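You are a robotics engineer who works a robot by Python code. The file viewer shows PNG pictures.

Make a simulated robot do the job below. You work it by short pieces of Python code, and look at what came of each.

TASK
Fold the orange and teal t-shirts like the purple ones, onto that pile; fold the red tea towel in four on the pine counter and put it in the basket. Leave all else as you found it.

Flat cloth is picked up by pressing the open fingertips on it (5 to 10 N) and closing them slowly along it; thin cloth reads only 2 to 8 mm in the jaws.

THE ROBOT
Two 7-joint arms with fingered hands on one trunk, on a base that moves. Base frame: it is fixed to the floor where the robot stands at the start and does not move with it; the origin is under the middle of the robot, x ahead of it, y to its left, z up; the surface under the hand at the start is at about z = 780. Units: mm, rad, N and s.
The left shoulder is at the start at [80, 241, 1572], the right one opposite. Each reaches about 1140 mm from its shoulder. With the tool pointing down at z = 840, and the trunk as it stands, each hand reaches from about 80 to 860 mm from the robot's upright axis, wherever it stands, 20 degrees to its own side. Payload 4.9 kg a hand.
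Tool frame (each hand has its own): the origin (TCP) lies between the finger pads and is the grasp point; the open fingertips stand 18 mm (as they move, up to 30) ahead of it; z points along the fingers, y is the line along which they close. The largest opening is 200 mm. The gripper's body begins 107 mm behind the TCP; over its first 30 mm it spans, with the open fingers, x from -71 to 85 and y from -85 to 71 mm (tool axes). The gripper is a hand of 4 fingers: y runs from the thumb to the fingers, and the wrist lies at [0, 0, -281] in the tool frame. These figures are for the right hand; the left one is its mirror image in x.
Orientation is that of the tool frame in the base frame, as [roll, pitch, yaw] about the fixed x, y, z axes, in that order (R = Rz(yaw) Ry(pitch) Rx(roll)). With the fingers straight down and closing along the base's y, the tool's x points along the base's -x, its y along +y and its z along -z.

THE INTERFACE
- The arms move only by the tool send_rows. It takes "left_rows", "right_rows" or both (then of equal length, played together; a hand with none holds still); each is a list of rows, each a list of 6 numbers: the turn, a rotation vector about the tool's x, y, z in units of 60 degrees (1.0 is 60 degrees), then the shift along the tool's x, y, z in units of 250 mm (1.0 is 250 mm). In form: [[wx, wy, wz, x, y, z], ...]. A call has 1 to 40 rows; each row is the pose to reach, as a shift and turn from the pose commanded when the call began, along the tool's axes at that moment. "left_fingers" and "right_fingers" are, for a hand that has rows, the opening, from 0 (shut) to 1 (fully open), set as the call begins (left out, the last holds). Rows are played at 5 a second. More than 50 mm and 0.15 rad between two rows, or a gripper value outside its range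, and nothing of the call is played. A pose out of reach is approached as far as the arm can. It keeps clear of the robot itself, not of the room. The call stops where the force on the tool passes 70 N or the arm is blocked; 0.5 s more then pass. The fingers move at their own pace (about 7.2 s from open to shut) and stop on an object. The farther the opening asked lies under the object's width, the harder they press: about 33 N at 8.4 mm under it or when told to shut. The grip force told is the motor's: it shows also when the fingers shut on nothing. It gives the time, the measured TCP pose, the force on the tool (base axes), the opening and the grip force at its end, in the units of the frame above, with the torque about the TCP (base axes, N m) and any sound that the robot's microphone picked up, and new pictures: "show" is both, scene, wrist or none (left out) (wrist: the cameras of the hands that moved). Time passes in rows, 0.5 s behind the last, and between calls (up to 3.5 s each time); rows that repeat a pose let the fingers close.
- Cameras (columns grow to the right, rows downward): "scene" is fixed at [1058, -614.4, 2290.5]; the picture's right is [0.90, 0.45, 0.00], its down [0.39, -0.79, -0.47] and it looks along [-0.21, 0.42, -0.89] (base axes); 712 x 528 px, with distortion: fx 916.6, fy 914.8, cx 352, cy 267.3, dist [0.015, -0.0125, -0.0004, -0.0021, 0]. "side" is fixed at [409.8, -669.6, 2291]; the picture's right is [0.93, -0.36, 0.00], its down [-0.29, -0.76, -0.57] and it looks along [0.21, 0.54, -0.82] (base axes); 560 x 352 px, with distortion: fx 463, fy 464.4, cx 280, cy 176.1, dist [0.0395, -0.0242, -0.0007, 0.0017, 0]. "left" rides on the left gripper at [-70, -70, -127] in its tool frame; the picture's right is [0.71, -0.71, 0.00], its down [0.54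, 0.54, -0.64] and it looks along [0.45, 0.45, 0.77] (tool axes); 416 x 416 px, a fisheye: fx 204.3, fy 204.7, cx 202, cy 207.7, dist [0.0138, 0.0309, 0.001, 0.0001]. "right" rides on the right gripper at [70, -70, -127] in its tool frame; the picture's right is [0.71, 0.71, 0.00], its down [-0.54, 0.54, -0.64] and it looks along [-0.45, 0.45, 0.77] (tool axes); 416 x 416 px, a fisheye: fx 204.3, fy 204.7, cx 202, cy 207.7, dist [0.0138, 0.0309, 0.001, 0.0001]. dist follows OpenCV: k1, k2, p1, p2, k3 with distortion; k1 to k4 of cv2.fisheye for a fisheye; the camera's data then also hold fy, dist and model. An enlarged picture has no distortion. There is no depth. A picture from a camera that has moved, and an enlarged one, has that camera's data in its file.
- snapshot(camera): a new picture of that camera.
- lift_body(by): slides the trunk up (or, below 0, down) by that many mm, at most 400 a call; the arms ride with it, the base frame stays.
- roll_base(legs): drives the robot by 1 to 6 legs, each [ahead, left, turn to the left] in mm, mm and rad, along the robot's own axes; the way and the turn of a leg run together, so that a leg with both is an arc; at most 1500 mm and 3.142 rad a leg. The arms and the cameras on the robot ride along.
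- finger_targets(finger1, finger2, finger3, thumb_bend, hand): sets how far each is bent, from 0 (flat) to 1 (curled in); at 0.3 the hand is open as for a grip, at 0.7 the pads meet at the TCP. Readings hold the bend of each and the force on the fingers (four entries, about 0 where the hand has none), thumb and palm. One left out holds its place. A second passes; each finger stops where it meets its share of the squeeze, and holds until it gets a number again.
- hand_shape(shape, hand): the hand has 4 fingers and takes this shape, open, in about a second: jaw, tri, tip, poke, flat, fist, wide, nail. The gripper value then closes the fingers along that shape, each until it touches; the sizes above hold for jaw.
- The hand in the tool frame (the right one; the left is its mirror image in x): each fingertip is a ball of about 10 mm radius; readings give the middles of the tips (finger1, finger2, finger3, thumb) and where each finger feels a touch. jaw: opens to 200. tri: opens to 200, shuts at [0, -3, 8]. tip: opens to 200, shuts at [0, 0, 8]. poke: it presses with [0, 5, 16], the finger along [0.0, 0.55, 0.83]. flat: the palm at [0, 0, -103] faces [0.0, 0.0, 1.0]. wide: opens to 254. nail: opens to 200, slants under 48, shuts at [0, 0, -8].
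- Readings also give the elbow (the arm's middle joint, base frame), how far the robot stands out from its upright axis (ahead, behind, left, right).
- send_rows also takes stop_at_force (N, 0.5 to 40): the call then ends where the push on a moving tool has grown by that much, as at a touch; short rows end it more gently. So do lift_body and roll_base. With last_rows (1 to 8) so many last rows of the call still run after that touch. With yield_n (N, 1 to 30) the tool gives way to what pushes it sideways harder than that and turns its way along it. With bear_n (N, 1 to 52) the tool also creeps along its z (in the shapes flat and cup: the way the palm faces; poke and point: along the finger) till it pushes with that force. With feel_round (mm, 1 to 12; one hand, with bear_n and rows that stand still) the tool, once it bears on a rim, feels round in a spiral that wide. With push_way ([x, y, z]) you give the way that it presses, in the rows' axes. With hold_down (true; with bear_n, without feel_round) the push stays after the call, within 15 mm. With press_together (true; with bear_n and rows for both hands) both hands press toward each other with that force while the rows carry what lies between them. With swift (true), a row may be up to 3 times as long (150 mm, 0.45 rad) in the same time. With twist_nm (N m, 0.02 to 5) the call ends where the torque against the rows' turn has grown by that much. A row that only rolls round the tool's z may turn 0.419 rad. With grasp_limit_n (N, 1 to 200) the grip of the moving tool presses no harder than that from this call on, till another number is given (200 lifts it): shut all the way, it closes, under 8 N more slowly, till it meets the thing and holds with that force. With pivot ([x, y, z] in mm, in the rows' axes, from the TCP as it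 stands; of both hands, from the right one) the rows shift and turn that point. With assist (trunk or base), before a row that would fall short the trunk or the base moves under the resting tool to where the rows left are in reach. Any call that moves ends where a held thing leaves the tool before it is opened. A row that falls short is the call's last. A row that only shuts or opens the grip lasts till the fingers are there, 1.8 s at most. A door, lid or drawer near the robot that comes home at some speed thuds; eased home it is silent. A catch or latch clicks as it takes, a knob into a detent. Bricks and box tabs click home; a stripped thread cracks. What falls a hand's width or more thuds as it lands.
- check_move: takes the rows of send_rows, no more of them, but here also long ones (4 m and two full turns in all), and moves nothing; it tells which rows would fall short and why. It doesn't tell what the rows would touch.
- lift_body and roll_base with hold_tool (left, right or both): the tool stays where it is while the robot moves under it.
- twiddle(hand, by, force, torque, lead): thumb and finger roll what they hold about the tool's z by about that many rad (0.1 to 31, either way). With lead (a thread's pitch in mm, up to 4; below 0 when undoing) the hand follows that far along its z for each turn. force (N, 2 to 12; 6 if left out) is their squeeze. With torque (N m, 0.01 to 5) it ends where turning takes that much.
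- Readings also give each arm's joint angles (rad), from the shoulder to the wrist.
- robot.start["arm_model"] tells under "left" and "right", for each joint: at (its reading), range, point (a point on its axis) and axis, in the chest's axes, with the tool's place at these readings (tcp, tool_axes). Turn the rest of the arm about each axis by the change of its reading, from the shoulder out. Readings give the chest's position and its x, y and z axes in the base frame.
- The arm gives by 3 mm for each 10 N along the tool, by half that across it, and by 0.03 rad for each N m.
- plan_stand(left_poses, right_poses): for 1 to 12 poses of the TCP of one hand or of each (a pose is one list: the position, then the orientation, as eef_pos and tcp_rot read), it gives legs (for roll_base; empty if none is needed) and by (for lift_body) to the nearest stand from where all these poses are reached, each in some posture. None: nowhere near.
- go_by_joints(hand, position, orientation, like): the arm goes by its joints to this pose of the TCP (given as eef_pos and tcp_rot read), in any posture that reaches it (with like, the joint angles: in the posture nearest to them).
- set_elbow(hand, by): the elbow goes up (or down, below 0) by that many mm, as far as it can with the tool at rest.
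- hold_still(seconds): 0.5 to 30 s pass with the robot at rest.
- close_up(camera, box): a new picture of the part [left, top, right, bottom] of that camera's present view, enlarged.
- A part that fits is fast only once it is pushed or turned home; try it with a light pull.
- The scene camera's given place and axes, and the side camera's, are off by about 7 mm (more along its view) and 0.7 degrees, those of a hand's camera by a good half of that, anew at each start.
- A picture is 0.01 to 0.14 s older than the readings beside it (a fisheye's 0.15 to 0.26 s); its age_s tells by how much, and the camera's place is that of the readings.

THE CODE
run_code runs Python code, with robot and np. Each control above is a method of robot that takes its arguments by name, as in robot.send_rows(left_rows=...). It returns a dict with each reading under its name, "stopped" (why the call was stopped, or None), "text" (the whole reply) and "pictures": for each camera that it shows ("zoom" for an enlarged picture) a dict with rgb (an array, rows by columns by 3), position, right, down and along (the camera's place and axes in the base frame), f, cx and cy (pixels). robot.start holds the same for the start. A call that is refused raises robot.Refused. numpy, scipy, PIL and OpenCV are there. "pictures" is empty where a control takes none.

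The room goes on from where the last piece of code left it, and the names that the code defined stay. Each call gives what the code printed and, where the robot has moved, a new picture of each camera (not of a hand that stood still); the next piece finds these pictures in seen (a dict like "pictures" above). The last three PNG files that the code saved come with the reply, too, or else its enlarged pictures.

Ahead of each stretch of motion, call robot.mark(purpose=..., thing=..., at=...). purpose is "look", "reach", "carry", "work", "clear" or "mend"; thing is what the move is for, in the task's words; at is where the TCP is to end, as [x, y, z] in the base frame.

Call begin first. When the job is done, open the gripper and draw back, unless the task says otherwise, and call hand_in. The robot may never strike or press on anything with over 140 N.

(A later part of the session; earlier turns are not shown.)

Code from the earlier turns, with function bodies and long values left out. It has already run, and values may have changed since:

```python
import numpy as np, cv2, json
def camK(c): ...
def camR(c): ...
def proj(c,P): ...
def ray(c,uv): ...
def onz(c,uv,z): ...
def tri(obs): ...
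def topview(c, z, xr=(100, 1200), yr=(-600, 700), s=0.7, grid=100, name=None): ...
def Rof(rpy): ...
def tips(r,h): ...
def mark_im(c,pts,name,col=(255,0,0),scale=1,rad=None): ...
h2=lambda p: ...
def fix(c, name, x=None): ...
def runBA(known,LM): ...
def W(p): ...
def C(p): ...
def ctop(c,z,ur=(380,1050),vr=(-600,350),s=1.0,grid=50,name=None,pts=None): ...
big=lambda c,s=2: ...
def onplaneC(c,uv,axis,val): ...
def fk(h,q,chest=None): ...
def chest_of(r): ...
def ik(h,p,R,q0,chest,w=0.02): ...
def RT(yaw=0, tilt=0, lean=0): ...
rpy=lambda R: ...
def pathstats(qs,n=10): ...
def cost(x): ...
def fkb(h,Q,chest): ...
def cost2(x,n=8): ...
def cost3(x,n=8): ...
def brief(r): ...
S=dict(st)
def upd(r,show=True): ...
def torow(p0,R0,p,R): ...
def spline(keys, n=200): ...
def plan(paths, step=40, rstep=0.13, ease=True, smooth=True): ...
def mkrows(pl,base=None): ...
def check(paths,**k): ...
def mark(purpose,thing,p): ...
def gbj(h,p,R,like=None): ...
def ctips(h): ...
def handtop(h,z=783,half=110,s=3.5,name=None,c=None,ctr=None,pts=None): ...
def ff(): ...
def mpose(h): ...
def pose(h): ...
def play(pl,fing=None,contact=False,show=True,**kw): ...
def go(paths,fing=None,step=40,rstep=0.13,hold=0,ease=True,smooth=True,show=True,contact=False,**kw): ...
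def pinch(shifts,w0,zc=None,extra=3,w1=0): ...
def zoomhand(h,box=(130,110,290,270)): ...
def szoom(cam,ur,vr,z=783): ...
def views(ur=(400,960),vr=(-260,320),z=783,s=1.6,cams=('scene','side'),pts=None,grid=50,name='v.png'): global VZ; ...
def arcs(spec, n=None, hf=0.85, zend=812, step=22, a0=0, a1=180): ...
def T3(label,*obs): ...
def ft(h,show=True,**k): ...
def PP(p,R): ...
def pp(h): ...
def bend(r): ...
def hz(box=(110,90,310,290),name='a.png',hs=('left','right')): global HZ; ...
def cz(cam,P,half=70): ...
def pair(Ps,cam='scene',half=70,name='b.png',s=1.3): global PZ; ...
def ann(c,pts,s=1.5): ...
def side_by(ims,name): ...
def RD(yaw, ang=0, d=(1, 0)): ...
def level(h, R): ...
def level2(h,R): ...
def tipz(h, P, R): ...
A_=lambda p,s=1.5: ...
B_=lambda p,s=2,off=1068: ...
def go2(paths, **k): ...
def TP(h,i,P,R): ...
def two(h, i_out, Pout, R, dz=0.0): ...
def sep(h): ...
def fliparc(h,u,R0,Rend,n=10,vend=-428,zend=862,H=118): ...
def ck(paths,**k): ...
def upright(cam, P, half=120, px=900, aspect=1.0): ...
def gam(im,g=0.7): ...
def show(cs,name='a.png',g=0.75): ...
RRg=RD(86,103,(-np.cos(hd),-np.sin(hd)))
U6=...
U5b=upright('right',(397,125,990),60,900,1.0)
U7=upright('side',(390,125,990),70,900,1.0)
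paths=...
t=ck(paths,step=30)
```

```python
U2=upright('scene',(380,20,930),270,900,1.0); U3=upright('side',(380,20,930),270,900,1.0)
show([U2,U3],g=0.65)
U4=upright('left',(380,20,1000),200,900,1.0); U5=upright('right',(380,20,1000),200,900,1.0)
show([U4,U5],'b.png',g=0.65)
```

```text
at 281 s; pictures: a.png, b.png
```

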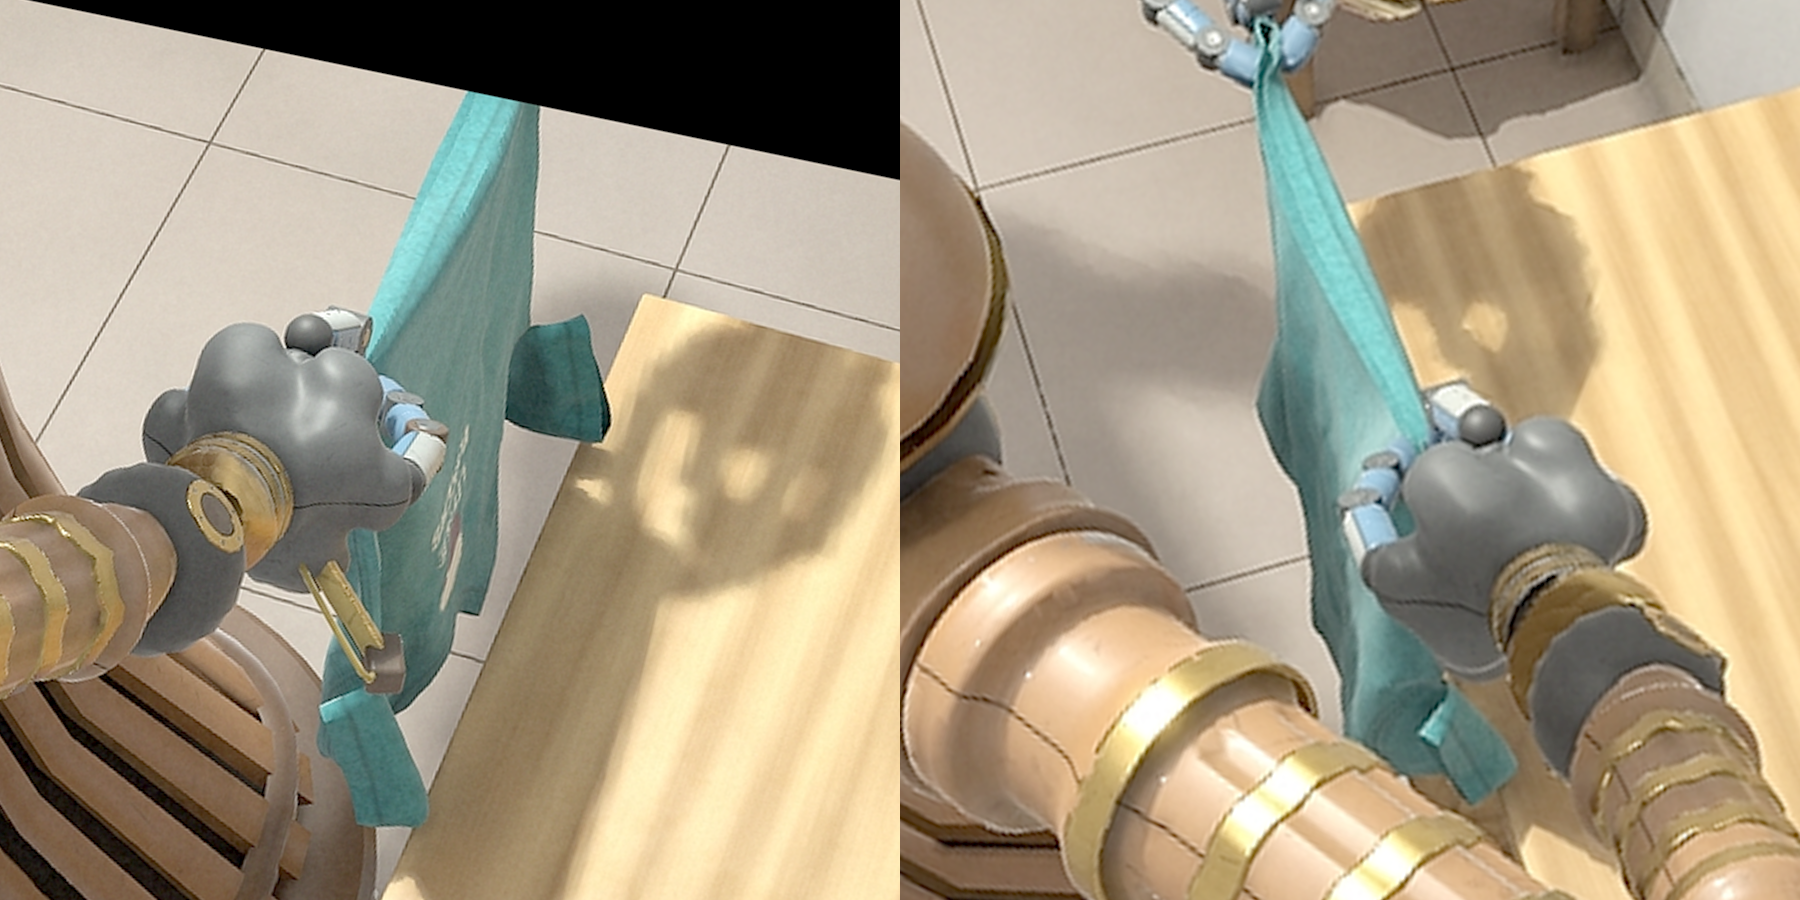

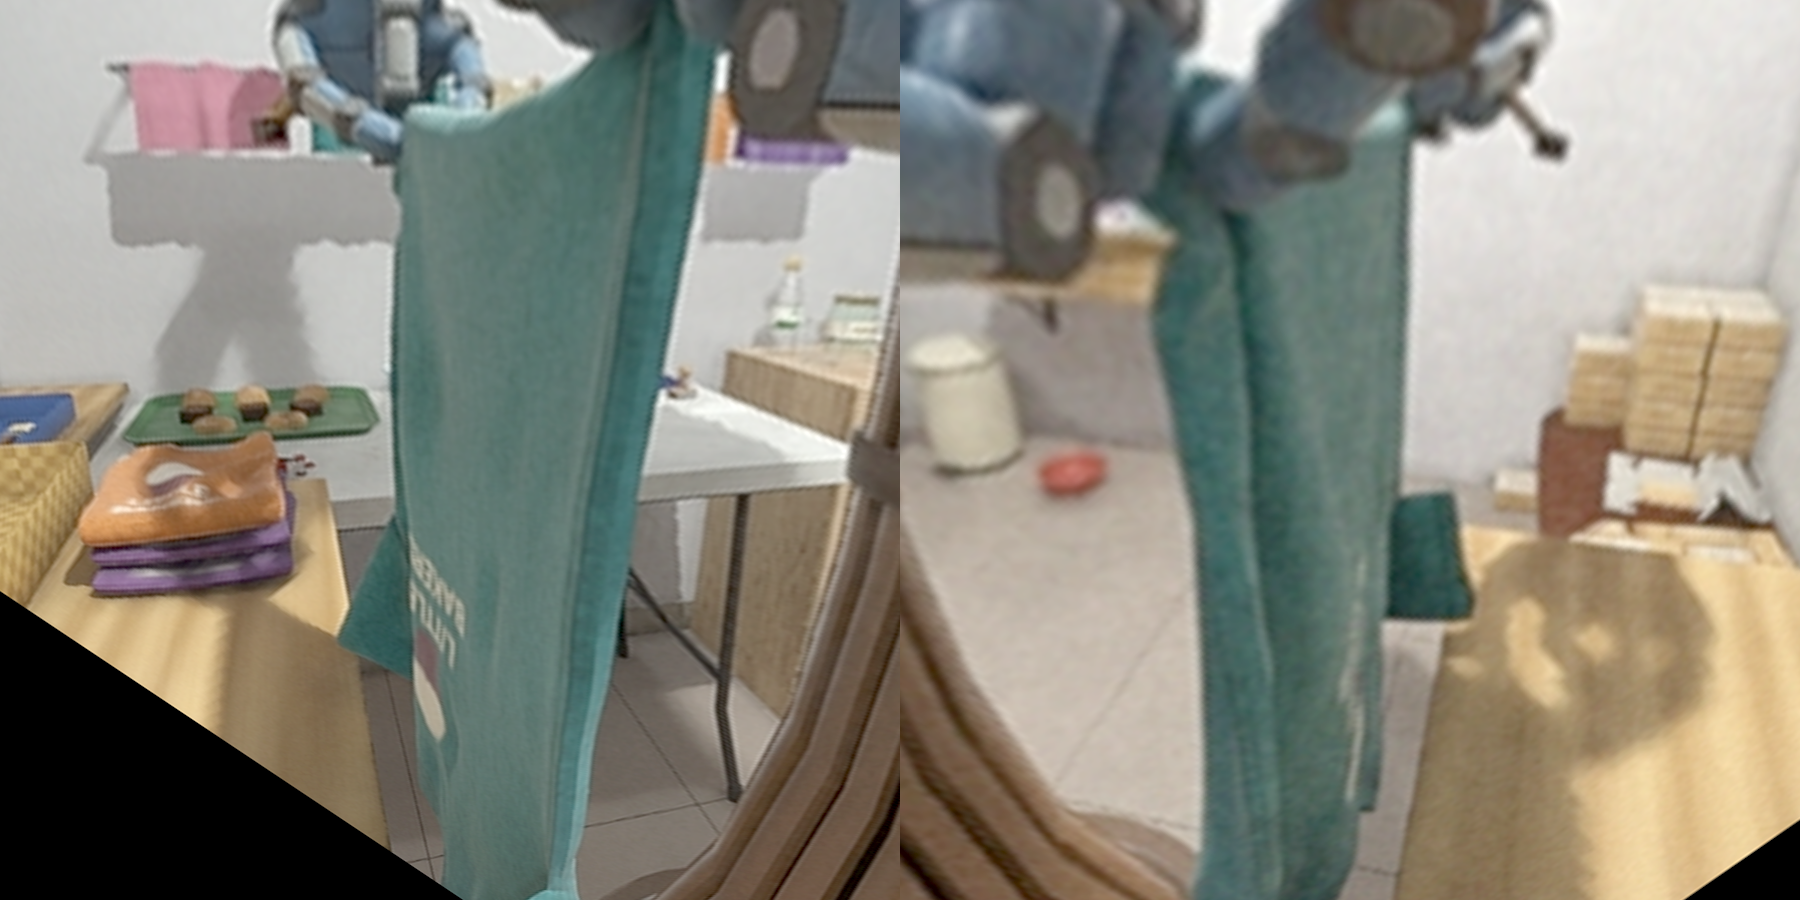

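```python
T3('R cuff low',(U2,(425,825)),(U3,(612,770)),(U4,(337,640)))
T3('R cuff low b',(U2,(360,825)),(U3,(575,803)))
T3('R cuff top',(U2,(322,720)),(U3,(520,738)))
T3('R underarm',(U2,(360,688)),(U3,(550,683)))
T3('L cuff low',(U2,(603,440)),(U5,(570,617)))
T3('L cuff top',(U2,(583,316)),(U5,(552,492)))
T3('neck pt',(U2,(478,613)),(U5,(475,810)))
a=upright('scene',(390,20,790),130,900,1.0); b=upright('left',(390,180,800),130,900,1.0)
show([a,b],g=0.65)
```

```text
R cuff low [ 427.7 -152.7  795.6] [1.3 2.  1.4]
R cuff low b [ 396.2 -175.6  815.4] [2.2 2.2]
R cuff top [ 366.5 -155.2  884.6] [2.1 2.1]
R underarm [ 387.7 -143.9  916.8] [4.2 4.2]
L cuff low [436.1 160.  796.4] [0.8 0.8]
L cuff top [412.8 183.  886.1] [1.5 1.5]
neck pt [389.6  48.6 720.8] [1.1 1.1]
at 281 s; pictures: a.png
```

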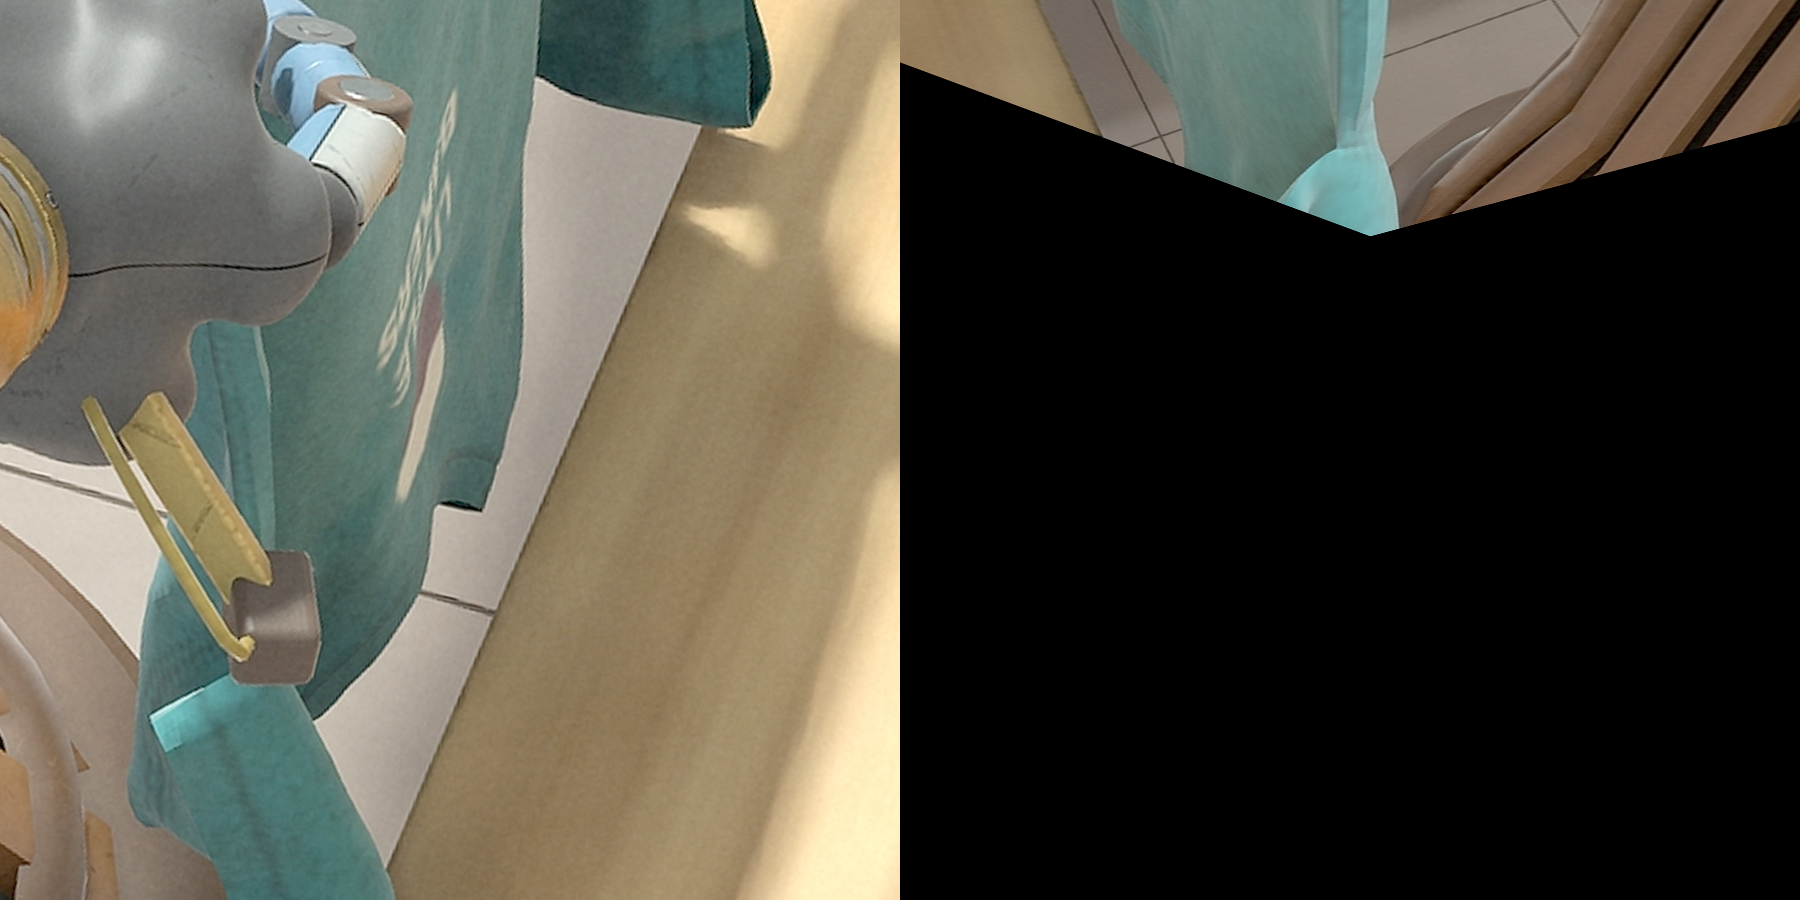

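```python
RLs=RD(-270,78,(0,1)); RRs=RD(90,55,(0,-1))
paths={'left':[PP((352,157,1138),RLs),PP((348,160,1108),RLs),PP((352,255,1105),RLs)],
       'right':[PP((402,-115,1138),RRs),PP((408,-112,1108),RRs),PP((432,-10,1103),RRs)]}
t=ck(paths,step=25); print(t)
for a_,b_ in zip(paths['left'],paths['right']): print(np.linalg.norm(a_[0]+8*a_[1][:,2]-b_[0]-8*b_[1][:,2]))
if 'every row' in t:
    mark('work','teal t-shirt: sweep the sleeves outward on the counter edge',(392,120,1105))
    r=go(paths,step=25)
    print(sep('left'),sep('right'))
    U2=upright('scene',(400,110,830),230,900,1.0); U3=upright('side',(400,110,830),230,900,1.0)
    show([U2,U3],g=0.65)
```

```text
7 rows: every row is in reach
276.55740814521675
278.53904573685895
276.81943573383717
7 rows
t=283.0 stopped=None
 left C=[ 351.4  263.3 1106.6] F=[-1.4 -1.3  0.7] w=57.4 gf=0.1 q=[ 1.82  1.37 -2.24  2.06 -0.55  1.1  -0.41] elb=[   7.  656. 1365.]
 right C=[ 432.   -16.8 1107.6] F=[-1.1 -0.2  0.9] w=58.3 gf=0.1 q=[ 0.88  1.72 -2.31  2.37  0.19 -0.02 -0.66] elb=[ 397. -577. 1520.]
17.0 18.9
at 284 s; pictures: scene, right, left, side, a.png
```

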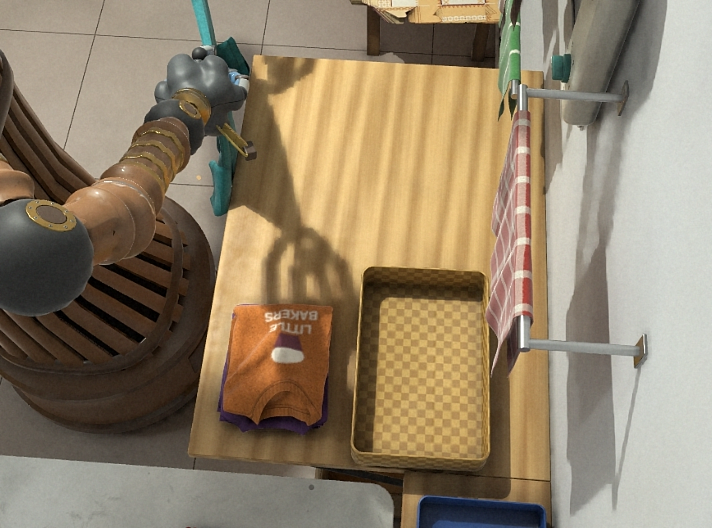

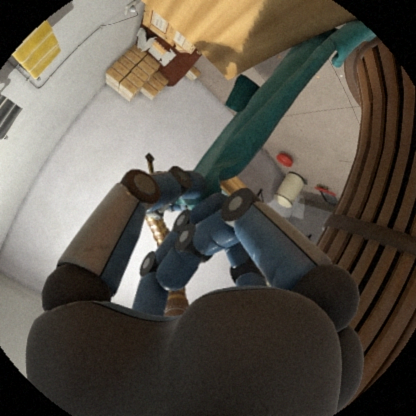

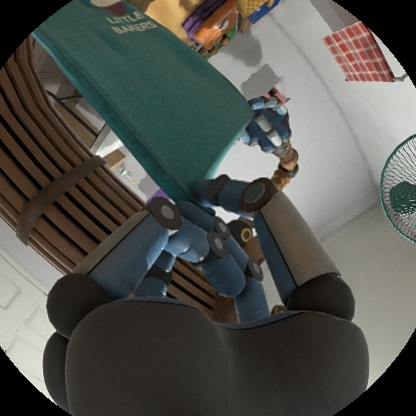

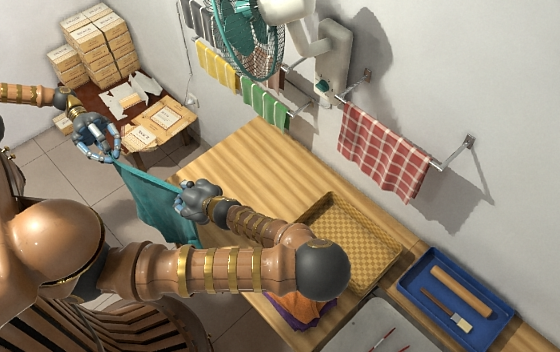

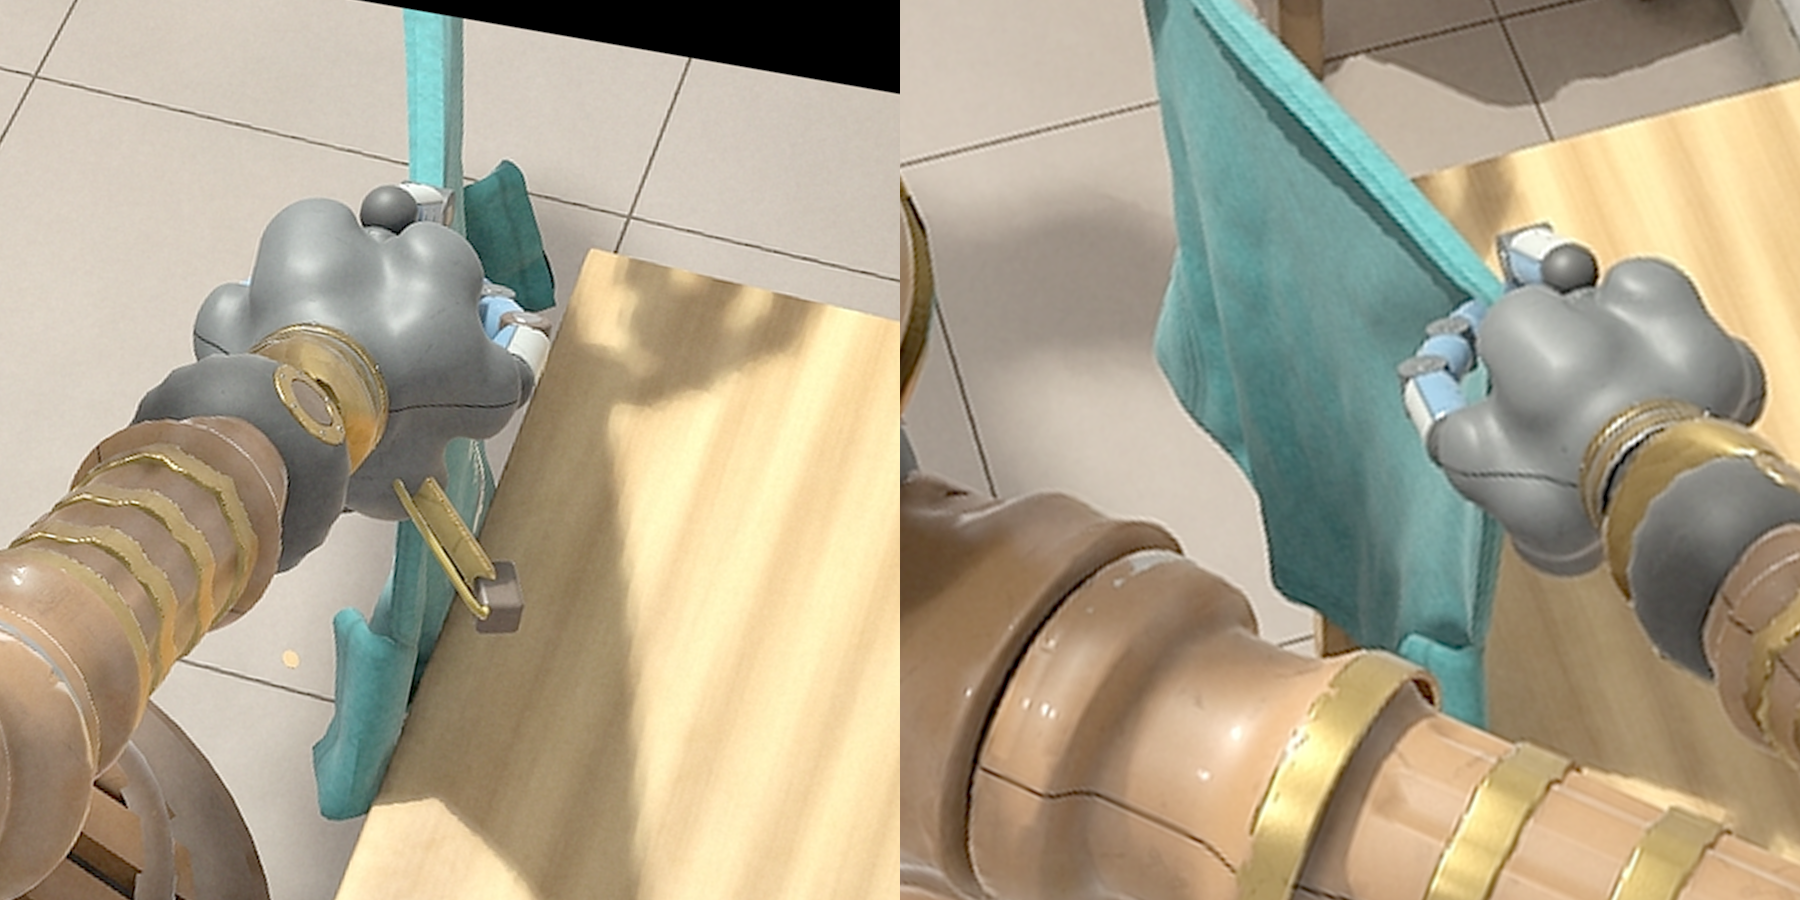

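```python
paths={'left':[PP((378,250,1110),RLs),PP((408,205,1112),RLs),PP((445,172,1110),RLs)],
       'right':[PP((436,-21,1110),RRs),PP((442,-71,1112),RRs),PP((450,-106,1110),RRs)]}
t=ck(paths,step=22); print(t)
for a_,b_ in zip(paths['left'],paths['right']): print(np.linalg.norm(a_[0]+8*a_[1][:,2]-b_[0]-8*b_[1][:,2]))
if 'every row' in t:
    r=go(paths,step=22)
    print(sep('left'),sep('right'))
    U2=upright('scene',(420,40,830),230,900,1.0); U3=upright('side',(420,40,830),230,900,1.0)
    show([U2,U3],g=0.65)
```

```text
6 rows: every row is in reach
277.1371501621535
278.08631753468205
278.044960393099
6 rows
t=286.7 stopped=None
 left C=[ 446.3  179.7 1111.1] F=[-1.1 -2.9  2.9] w=57.4 gf=0.1 q=[ 1.58  1.28 -2.15  2.04 -0.55  0.9  -0.28] elb=[ 115.  653. 1333.]
 right C=[ 450.  -112.7 1114.6] F=[-1.7  0.6  0.7] w=58.3 gf=0.0 q=[ 1.05  1.83 -2.36  2.32  0.14  0.24 -0.68] elb=[ 335. -619. 1567.]
17.0 18.4
at 287 s; pictures: scene, right, left, side, a.png
```

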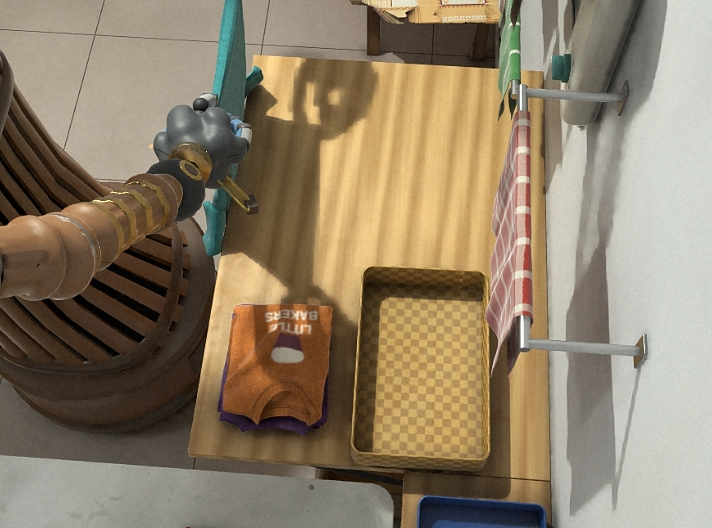

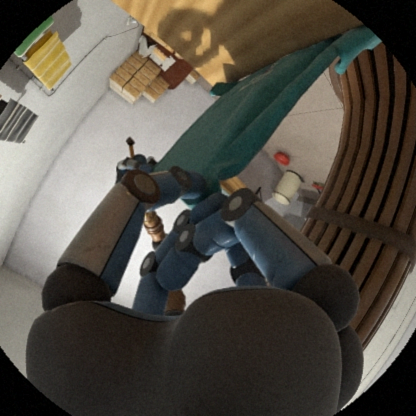

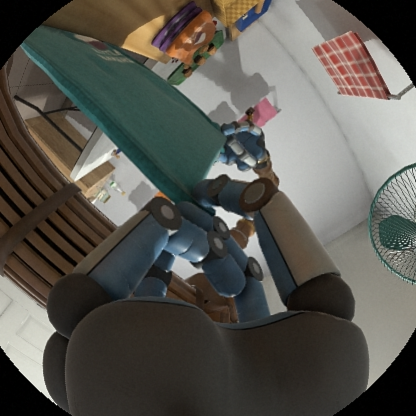

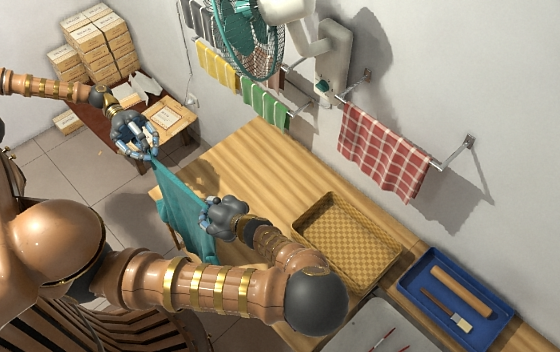

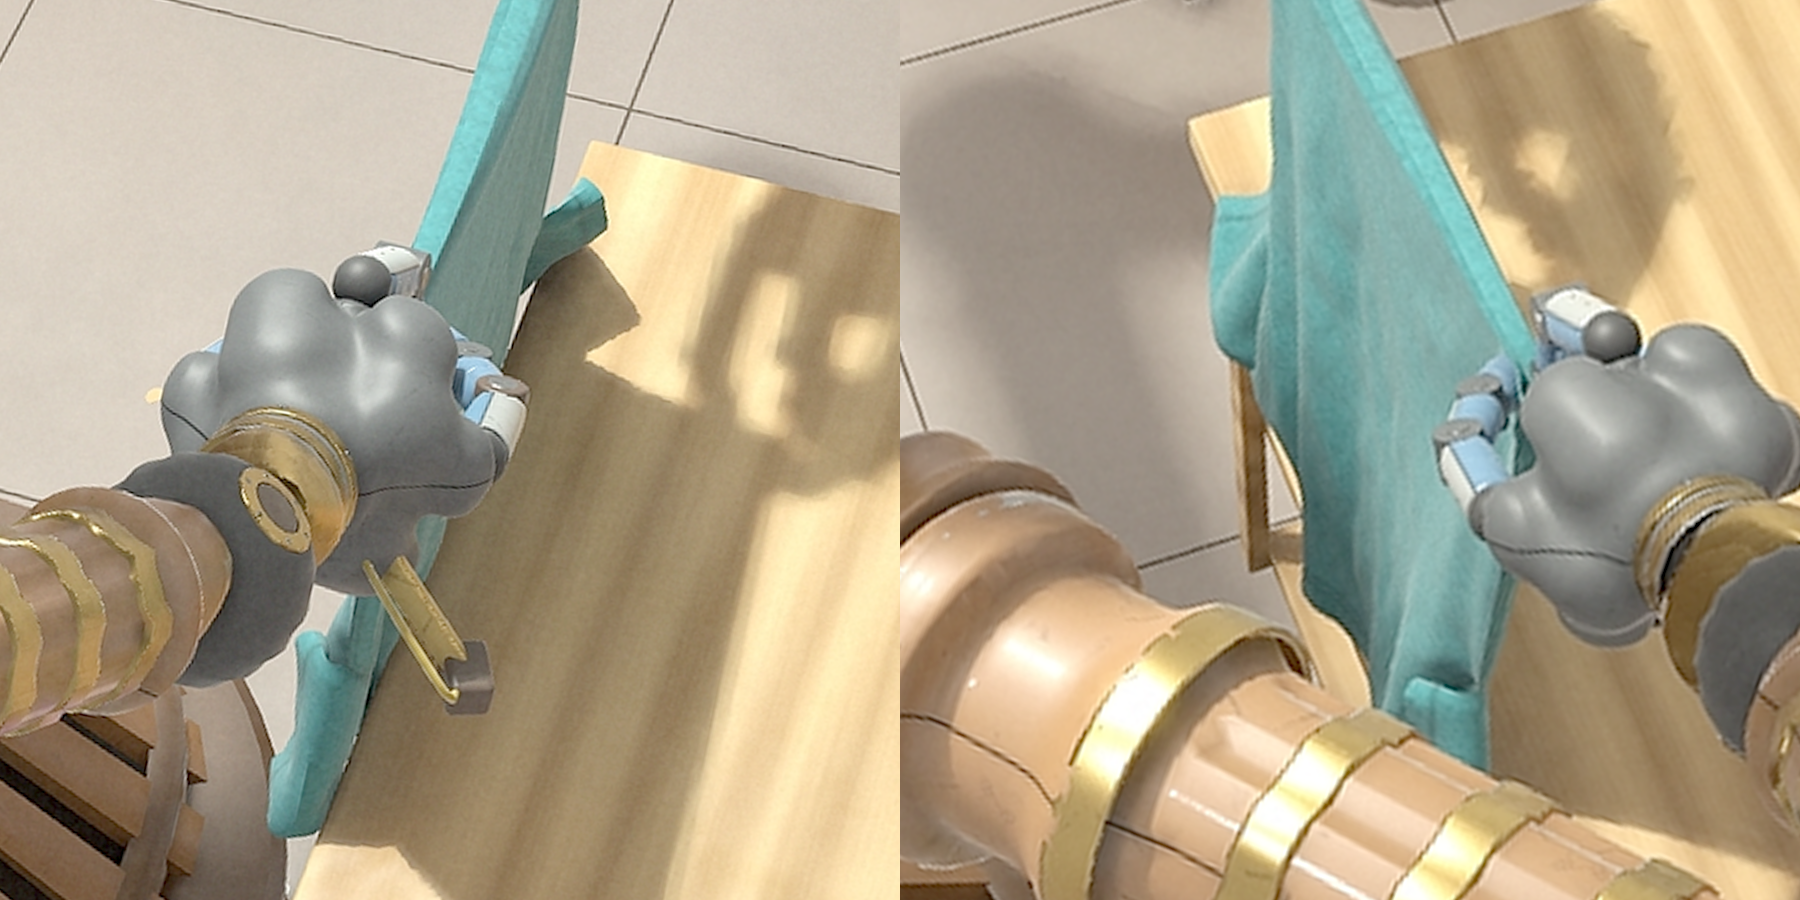

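```python
dl=(-0.55,0.83); dr=(-0.6,-0.8)
paths={'left':[PP((560,176,1078),RD(-255,68,(-0.1,1))),PP((680,180,1000),RD(-235,56,(-0.3,0.95))),PP((770,183,902),RD(-218,46,(-0.45,0.9))),PP((828,184,842),RD(-206,39,dl)),PP((856,184,822),RD(-201,36,dl))],
       'right':[PP((560,-103,1078),RD(85,47,(-0.1,-1))),PP((680,-99,1000),RD(76,38,(-0.3,-0.95))),PP((770,-96,902),RD(66,30,(-0.5,-0.87))),PP((828,-95,842),RD(58,26,dr)),PP((856,-95,822),RD(55,24,dr))]}
t=ck(paths,step=32); print(t)
if 'every row' in t:
    mark('work','teal t-shirt: lay it face down on the counter',(856,44,822))
    r=go(paths,step=32)
    print(sep('left'),sep('right'))
    views(ur=(380,960),vr=(-260,320),z=785,s=1.65)
```

```text
16 rows: every row is in reach
16 rows
t=291.8 stopped=None
 left C=[853.7 188.4 829.9] F=[-0.5 -1.7  0.3] w=57.4 gf=0.1 q=[ 0.51  1.34 -2.39  0.99 -0.26  0.36  0.75] elb=[ 473.  416. 1350.]
 right C=[854.2 -97.4 829.6] F=[-0.   2.5  1.1] w=58.3 gf=0.1 q=[ 0.26  1.41 -2.45  0.99 -0.83  0.37  0.97] elb=[ 517. -335. 1377.]
17.0 18.4
at 292 s; pictures: scene, right, left, side, v.png
```

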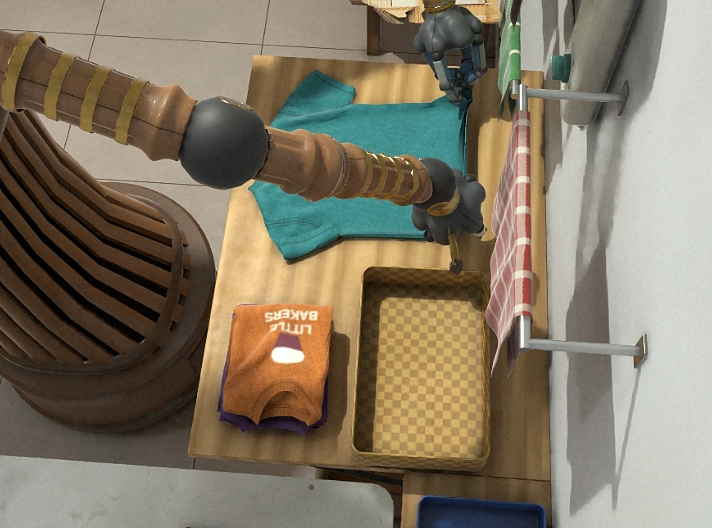

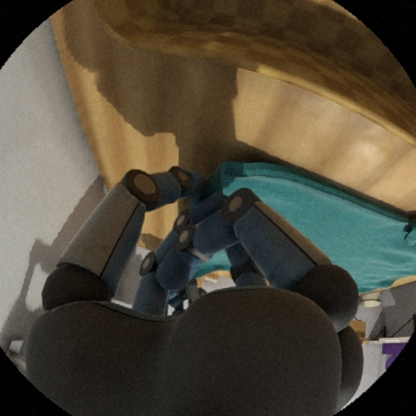

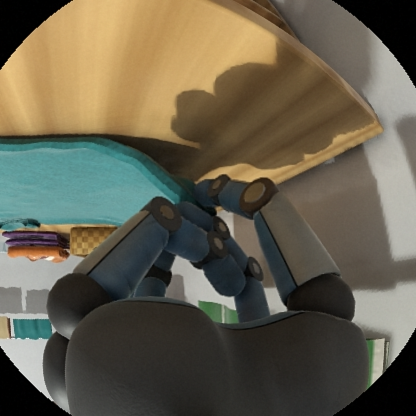

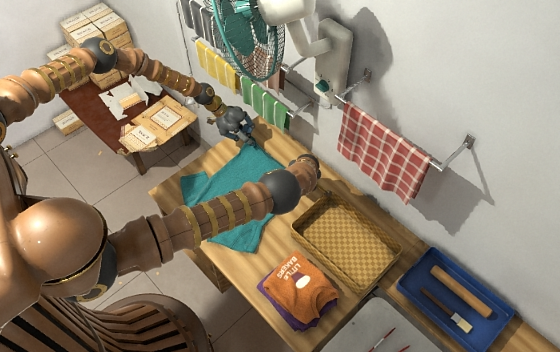

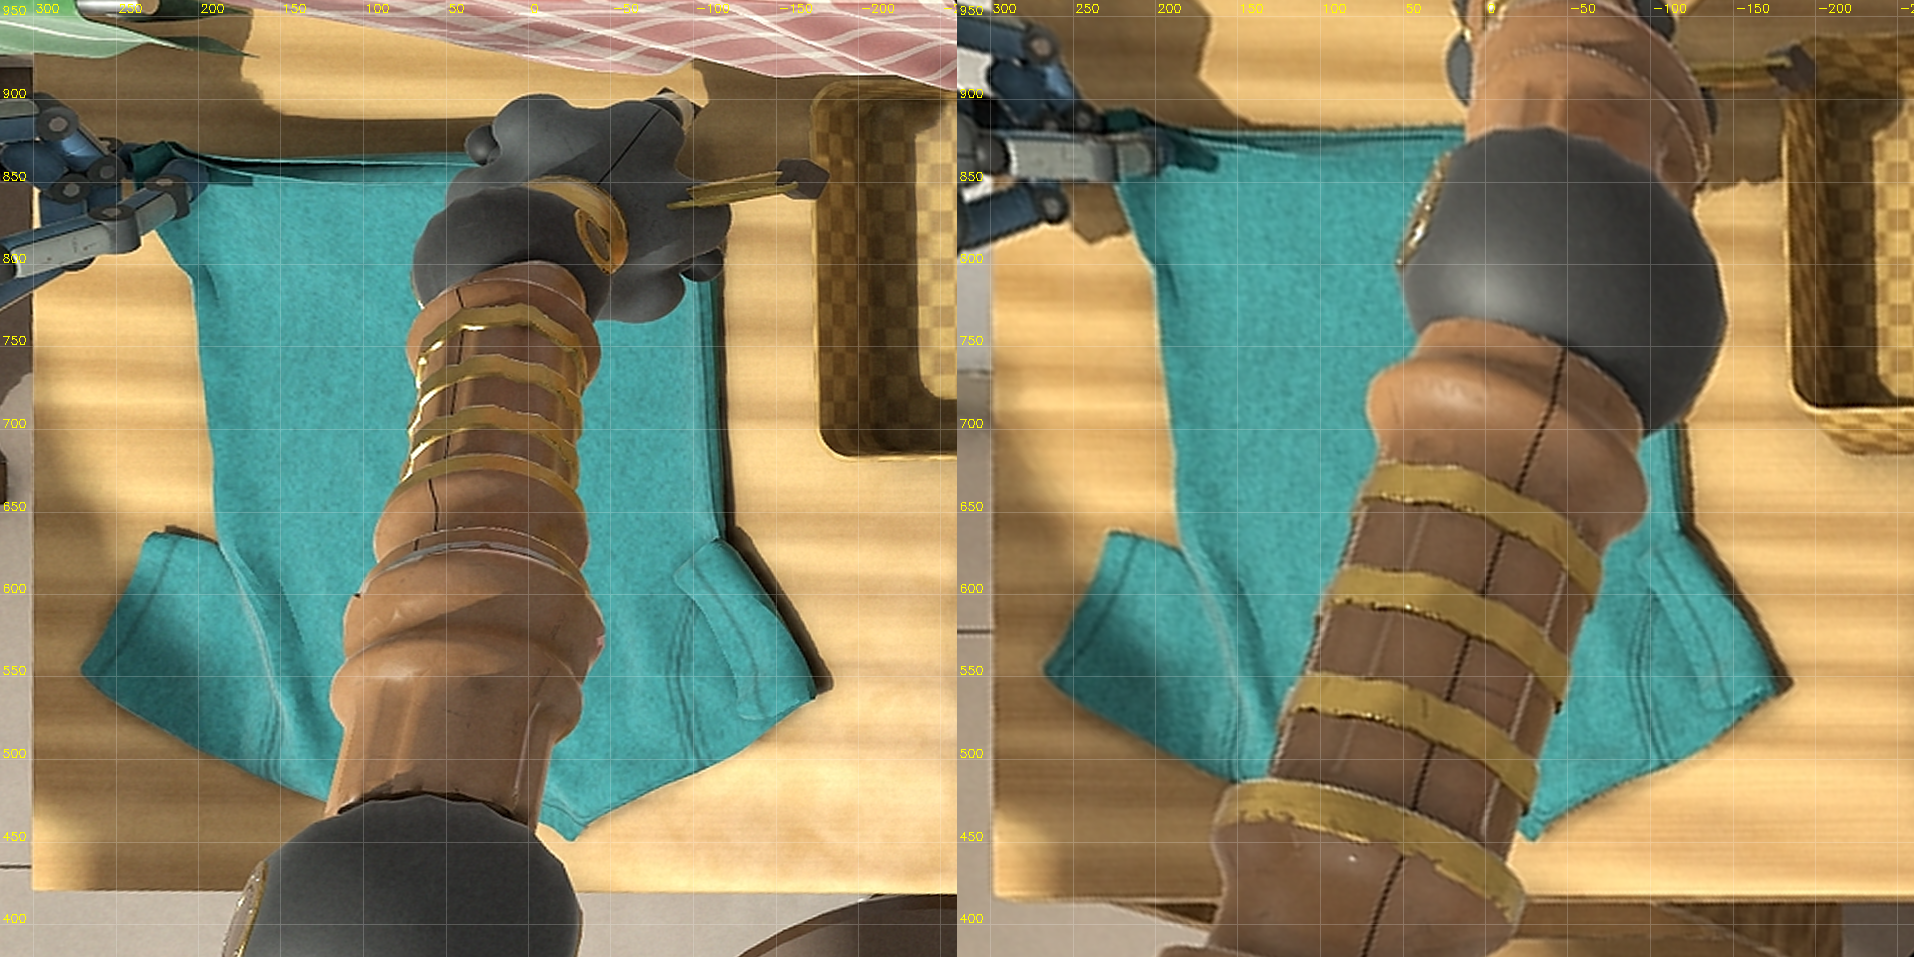

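```python
RRn=mpose('right')[1]
paths={'left':[PP((854,160,832),RD(-192,30,(-0.7,0.7))),PP((849,125,829),RD(-178,24,(-0.98,0.2))),PP((844,100,815),RD(-168,22,(-0.95,-0.3))),PP((842,90,806),RD(-165,22,(-0.9,-0.42)))],
       'right':[PP((857,-96,815),RRn),PP((858,-98,810),RRn),PP((858,-99,807),RRn),PP((858,-99,806),RRn)]}
t=ck(paths,step=16); print(t)
if 'every row' in t:
    mark('work','teal t-shirt: fold the left side in',(842,90,806))
    r=go(paths,step=16)
    print(sep('left'),sep('right'))
    views(ur=(380,960),vr=(-260,320),z=785,s=1.65)
    hz(box=(60,60,360,360))
```

```text
8 rows: every row is in reach
8 rows
t=296.4 stopped=None
 left C=[840.4  88.3 812.8] F=[ 0.3 -3.5 -0.1] w=57.7 gf=0.1 q=[ 0.21  1.24 -2.1   1.03 -2.09  0.92  3.04] elb=[ 500.  285. 1317.]
 right C=[ 856.5 -101.7  813.9] F=[-0.9  1.3  0.5] w=58.3 gf=0.1 q=[ 0.3   1.32 -2.3   0.94 -1.07  0.45  1.04] elb=[ 505. -349. 1342.]
18.1 18.4
at 297 s; pictures: scene, right, left, side, v.png, a.png
```

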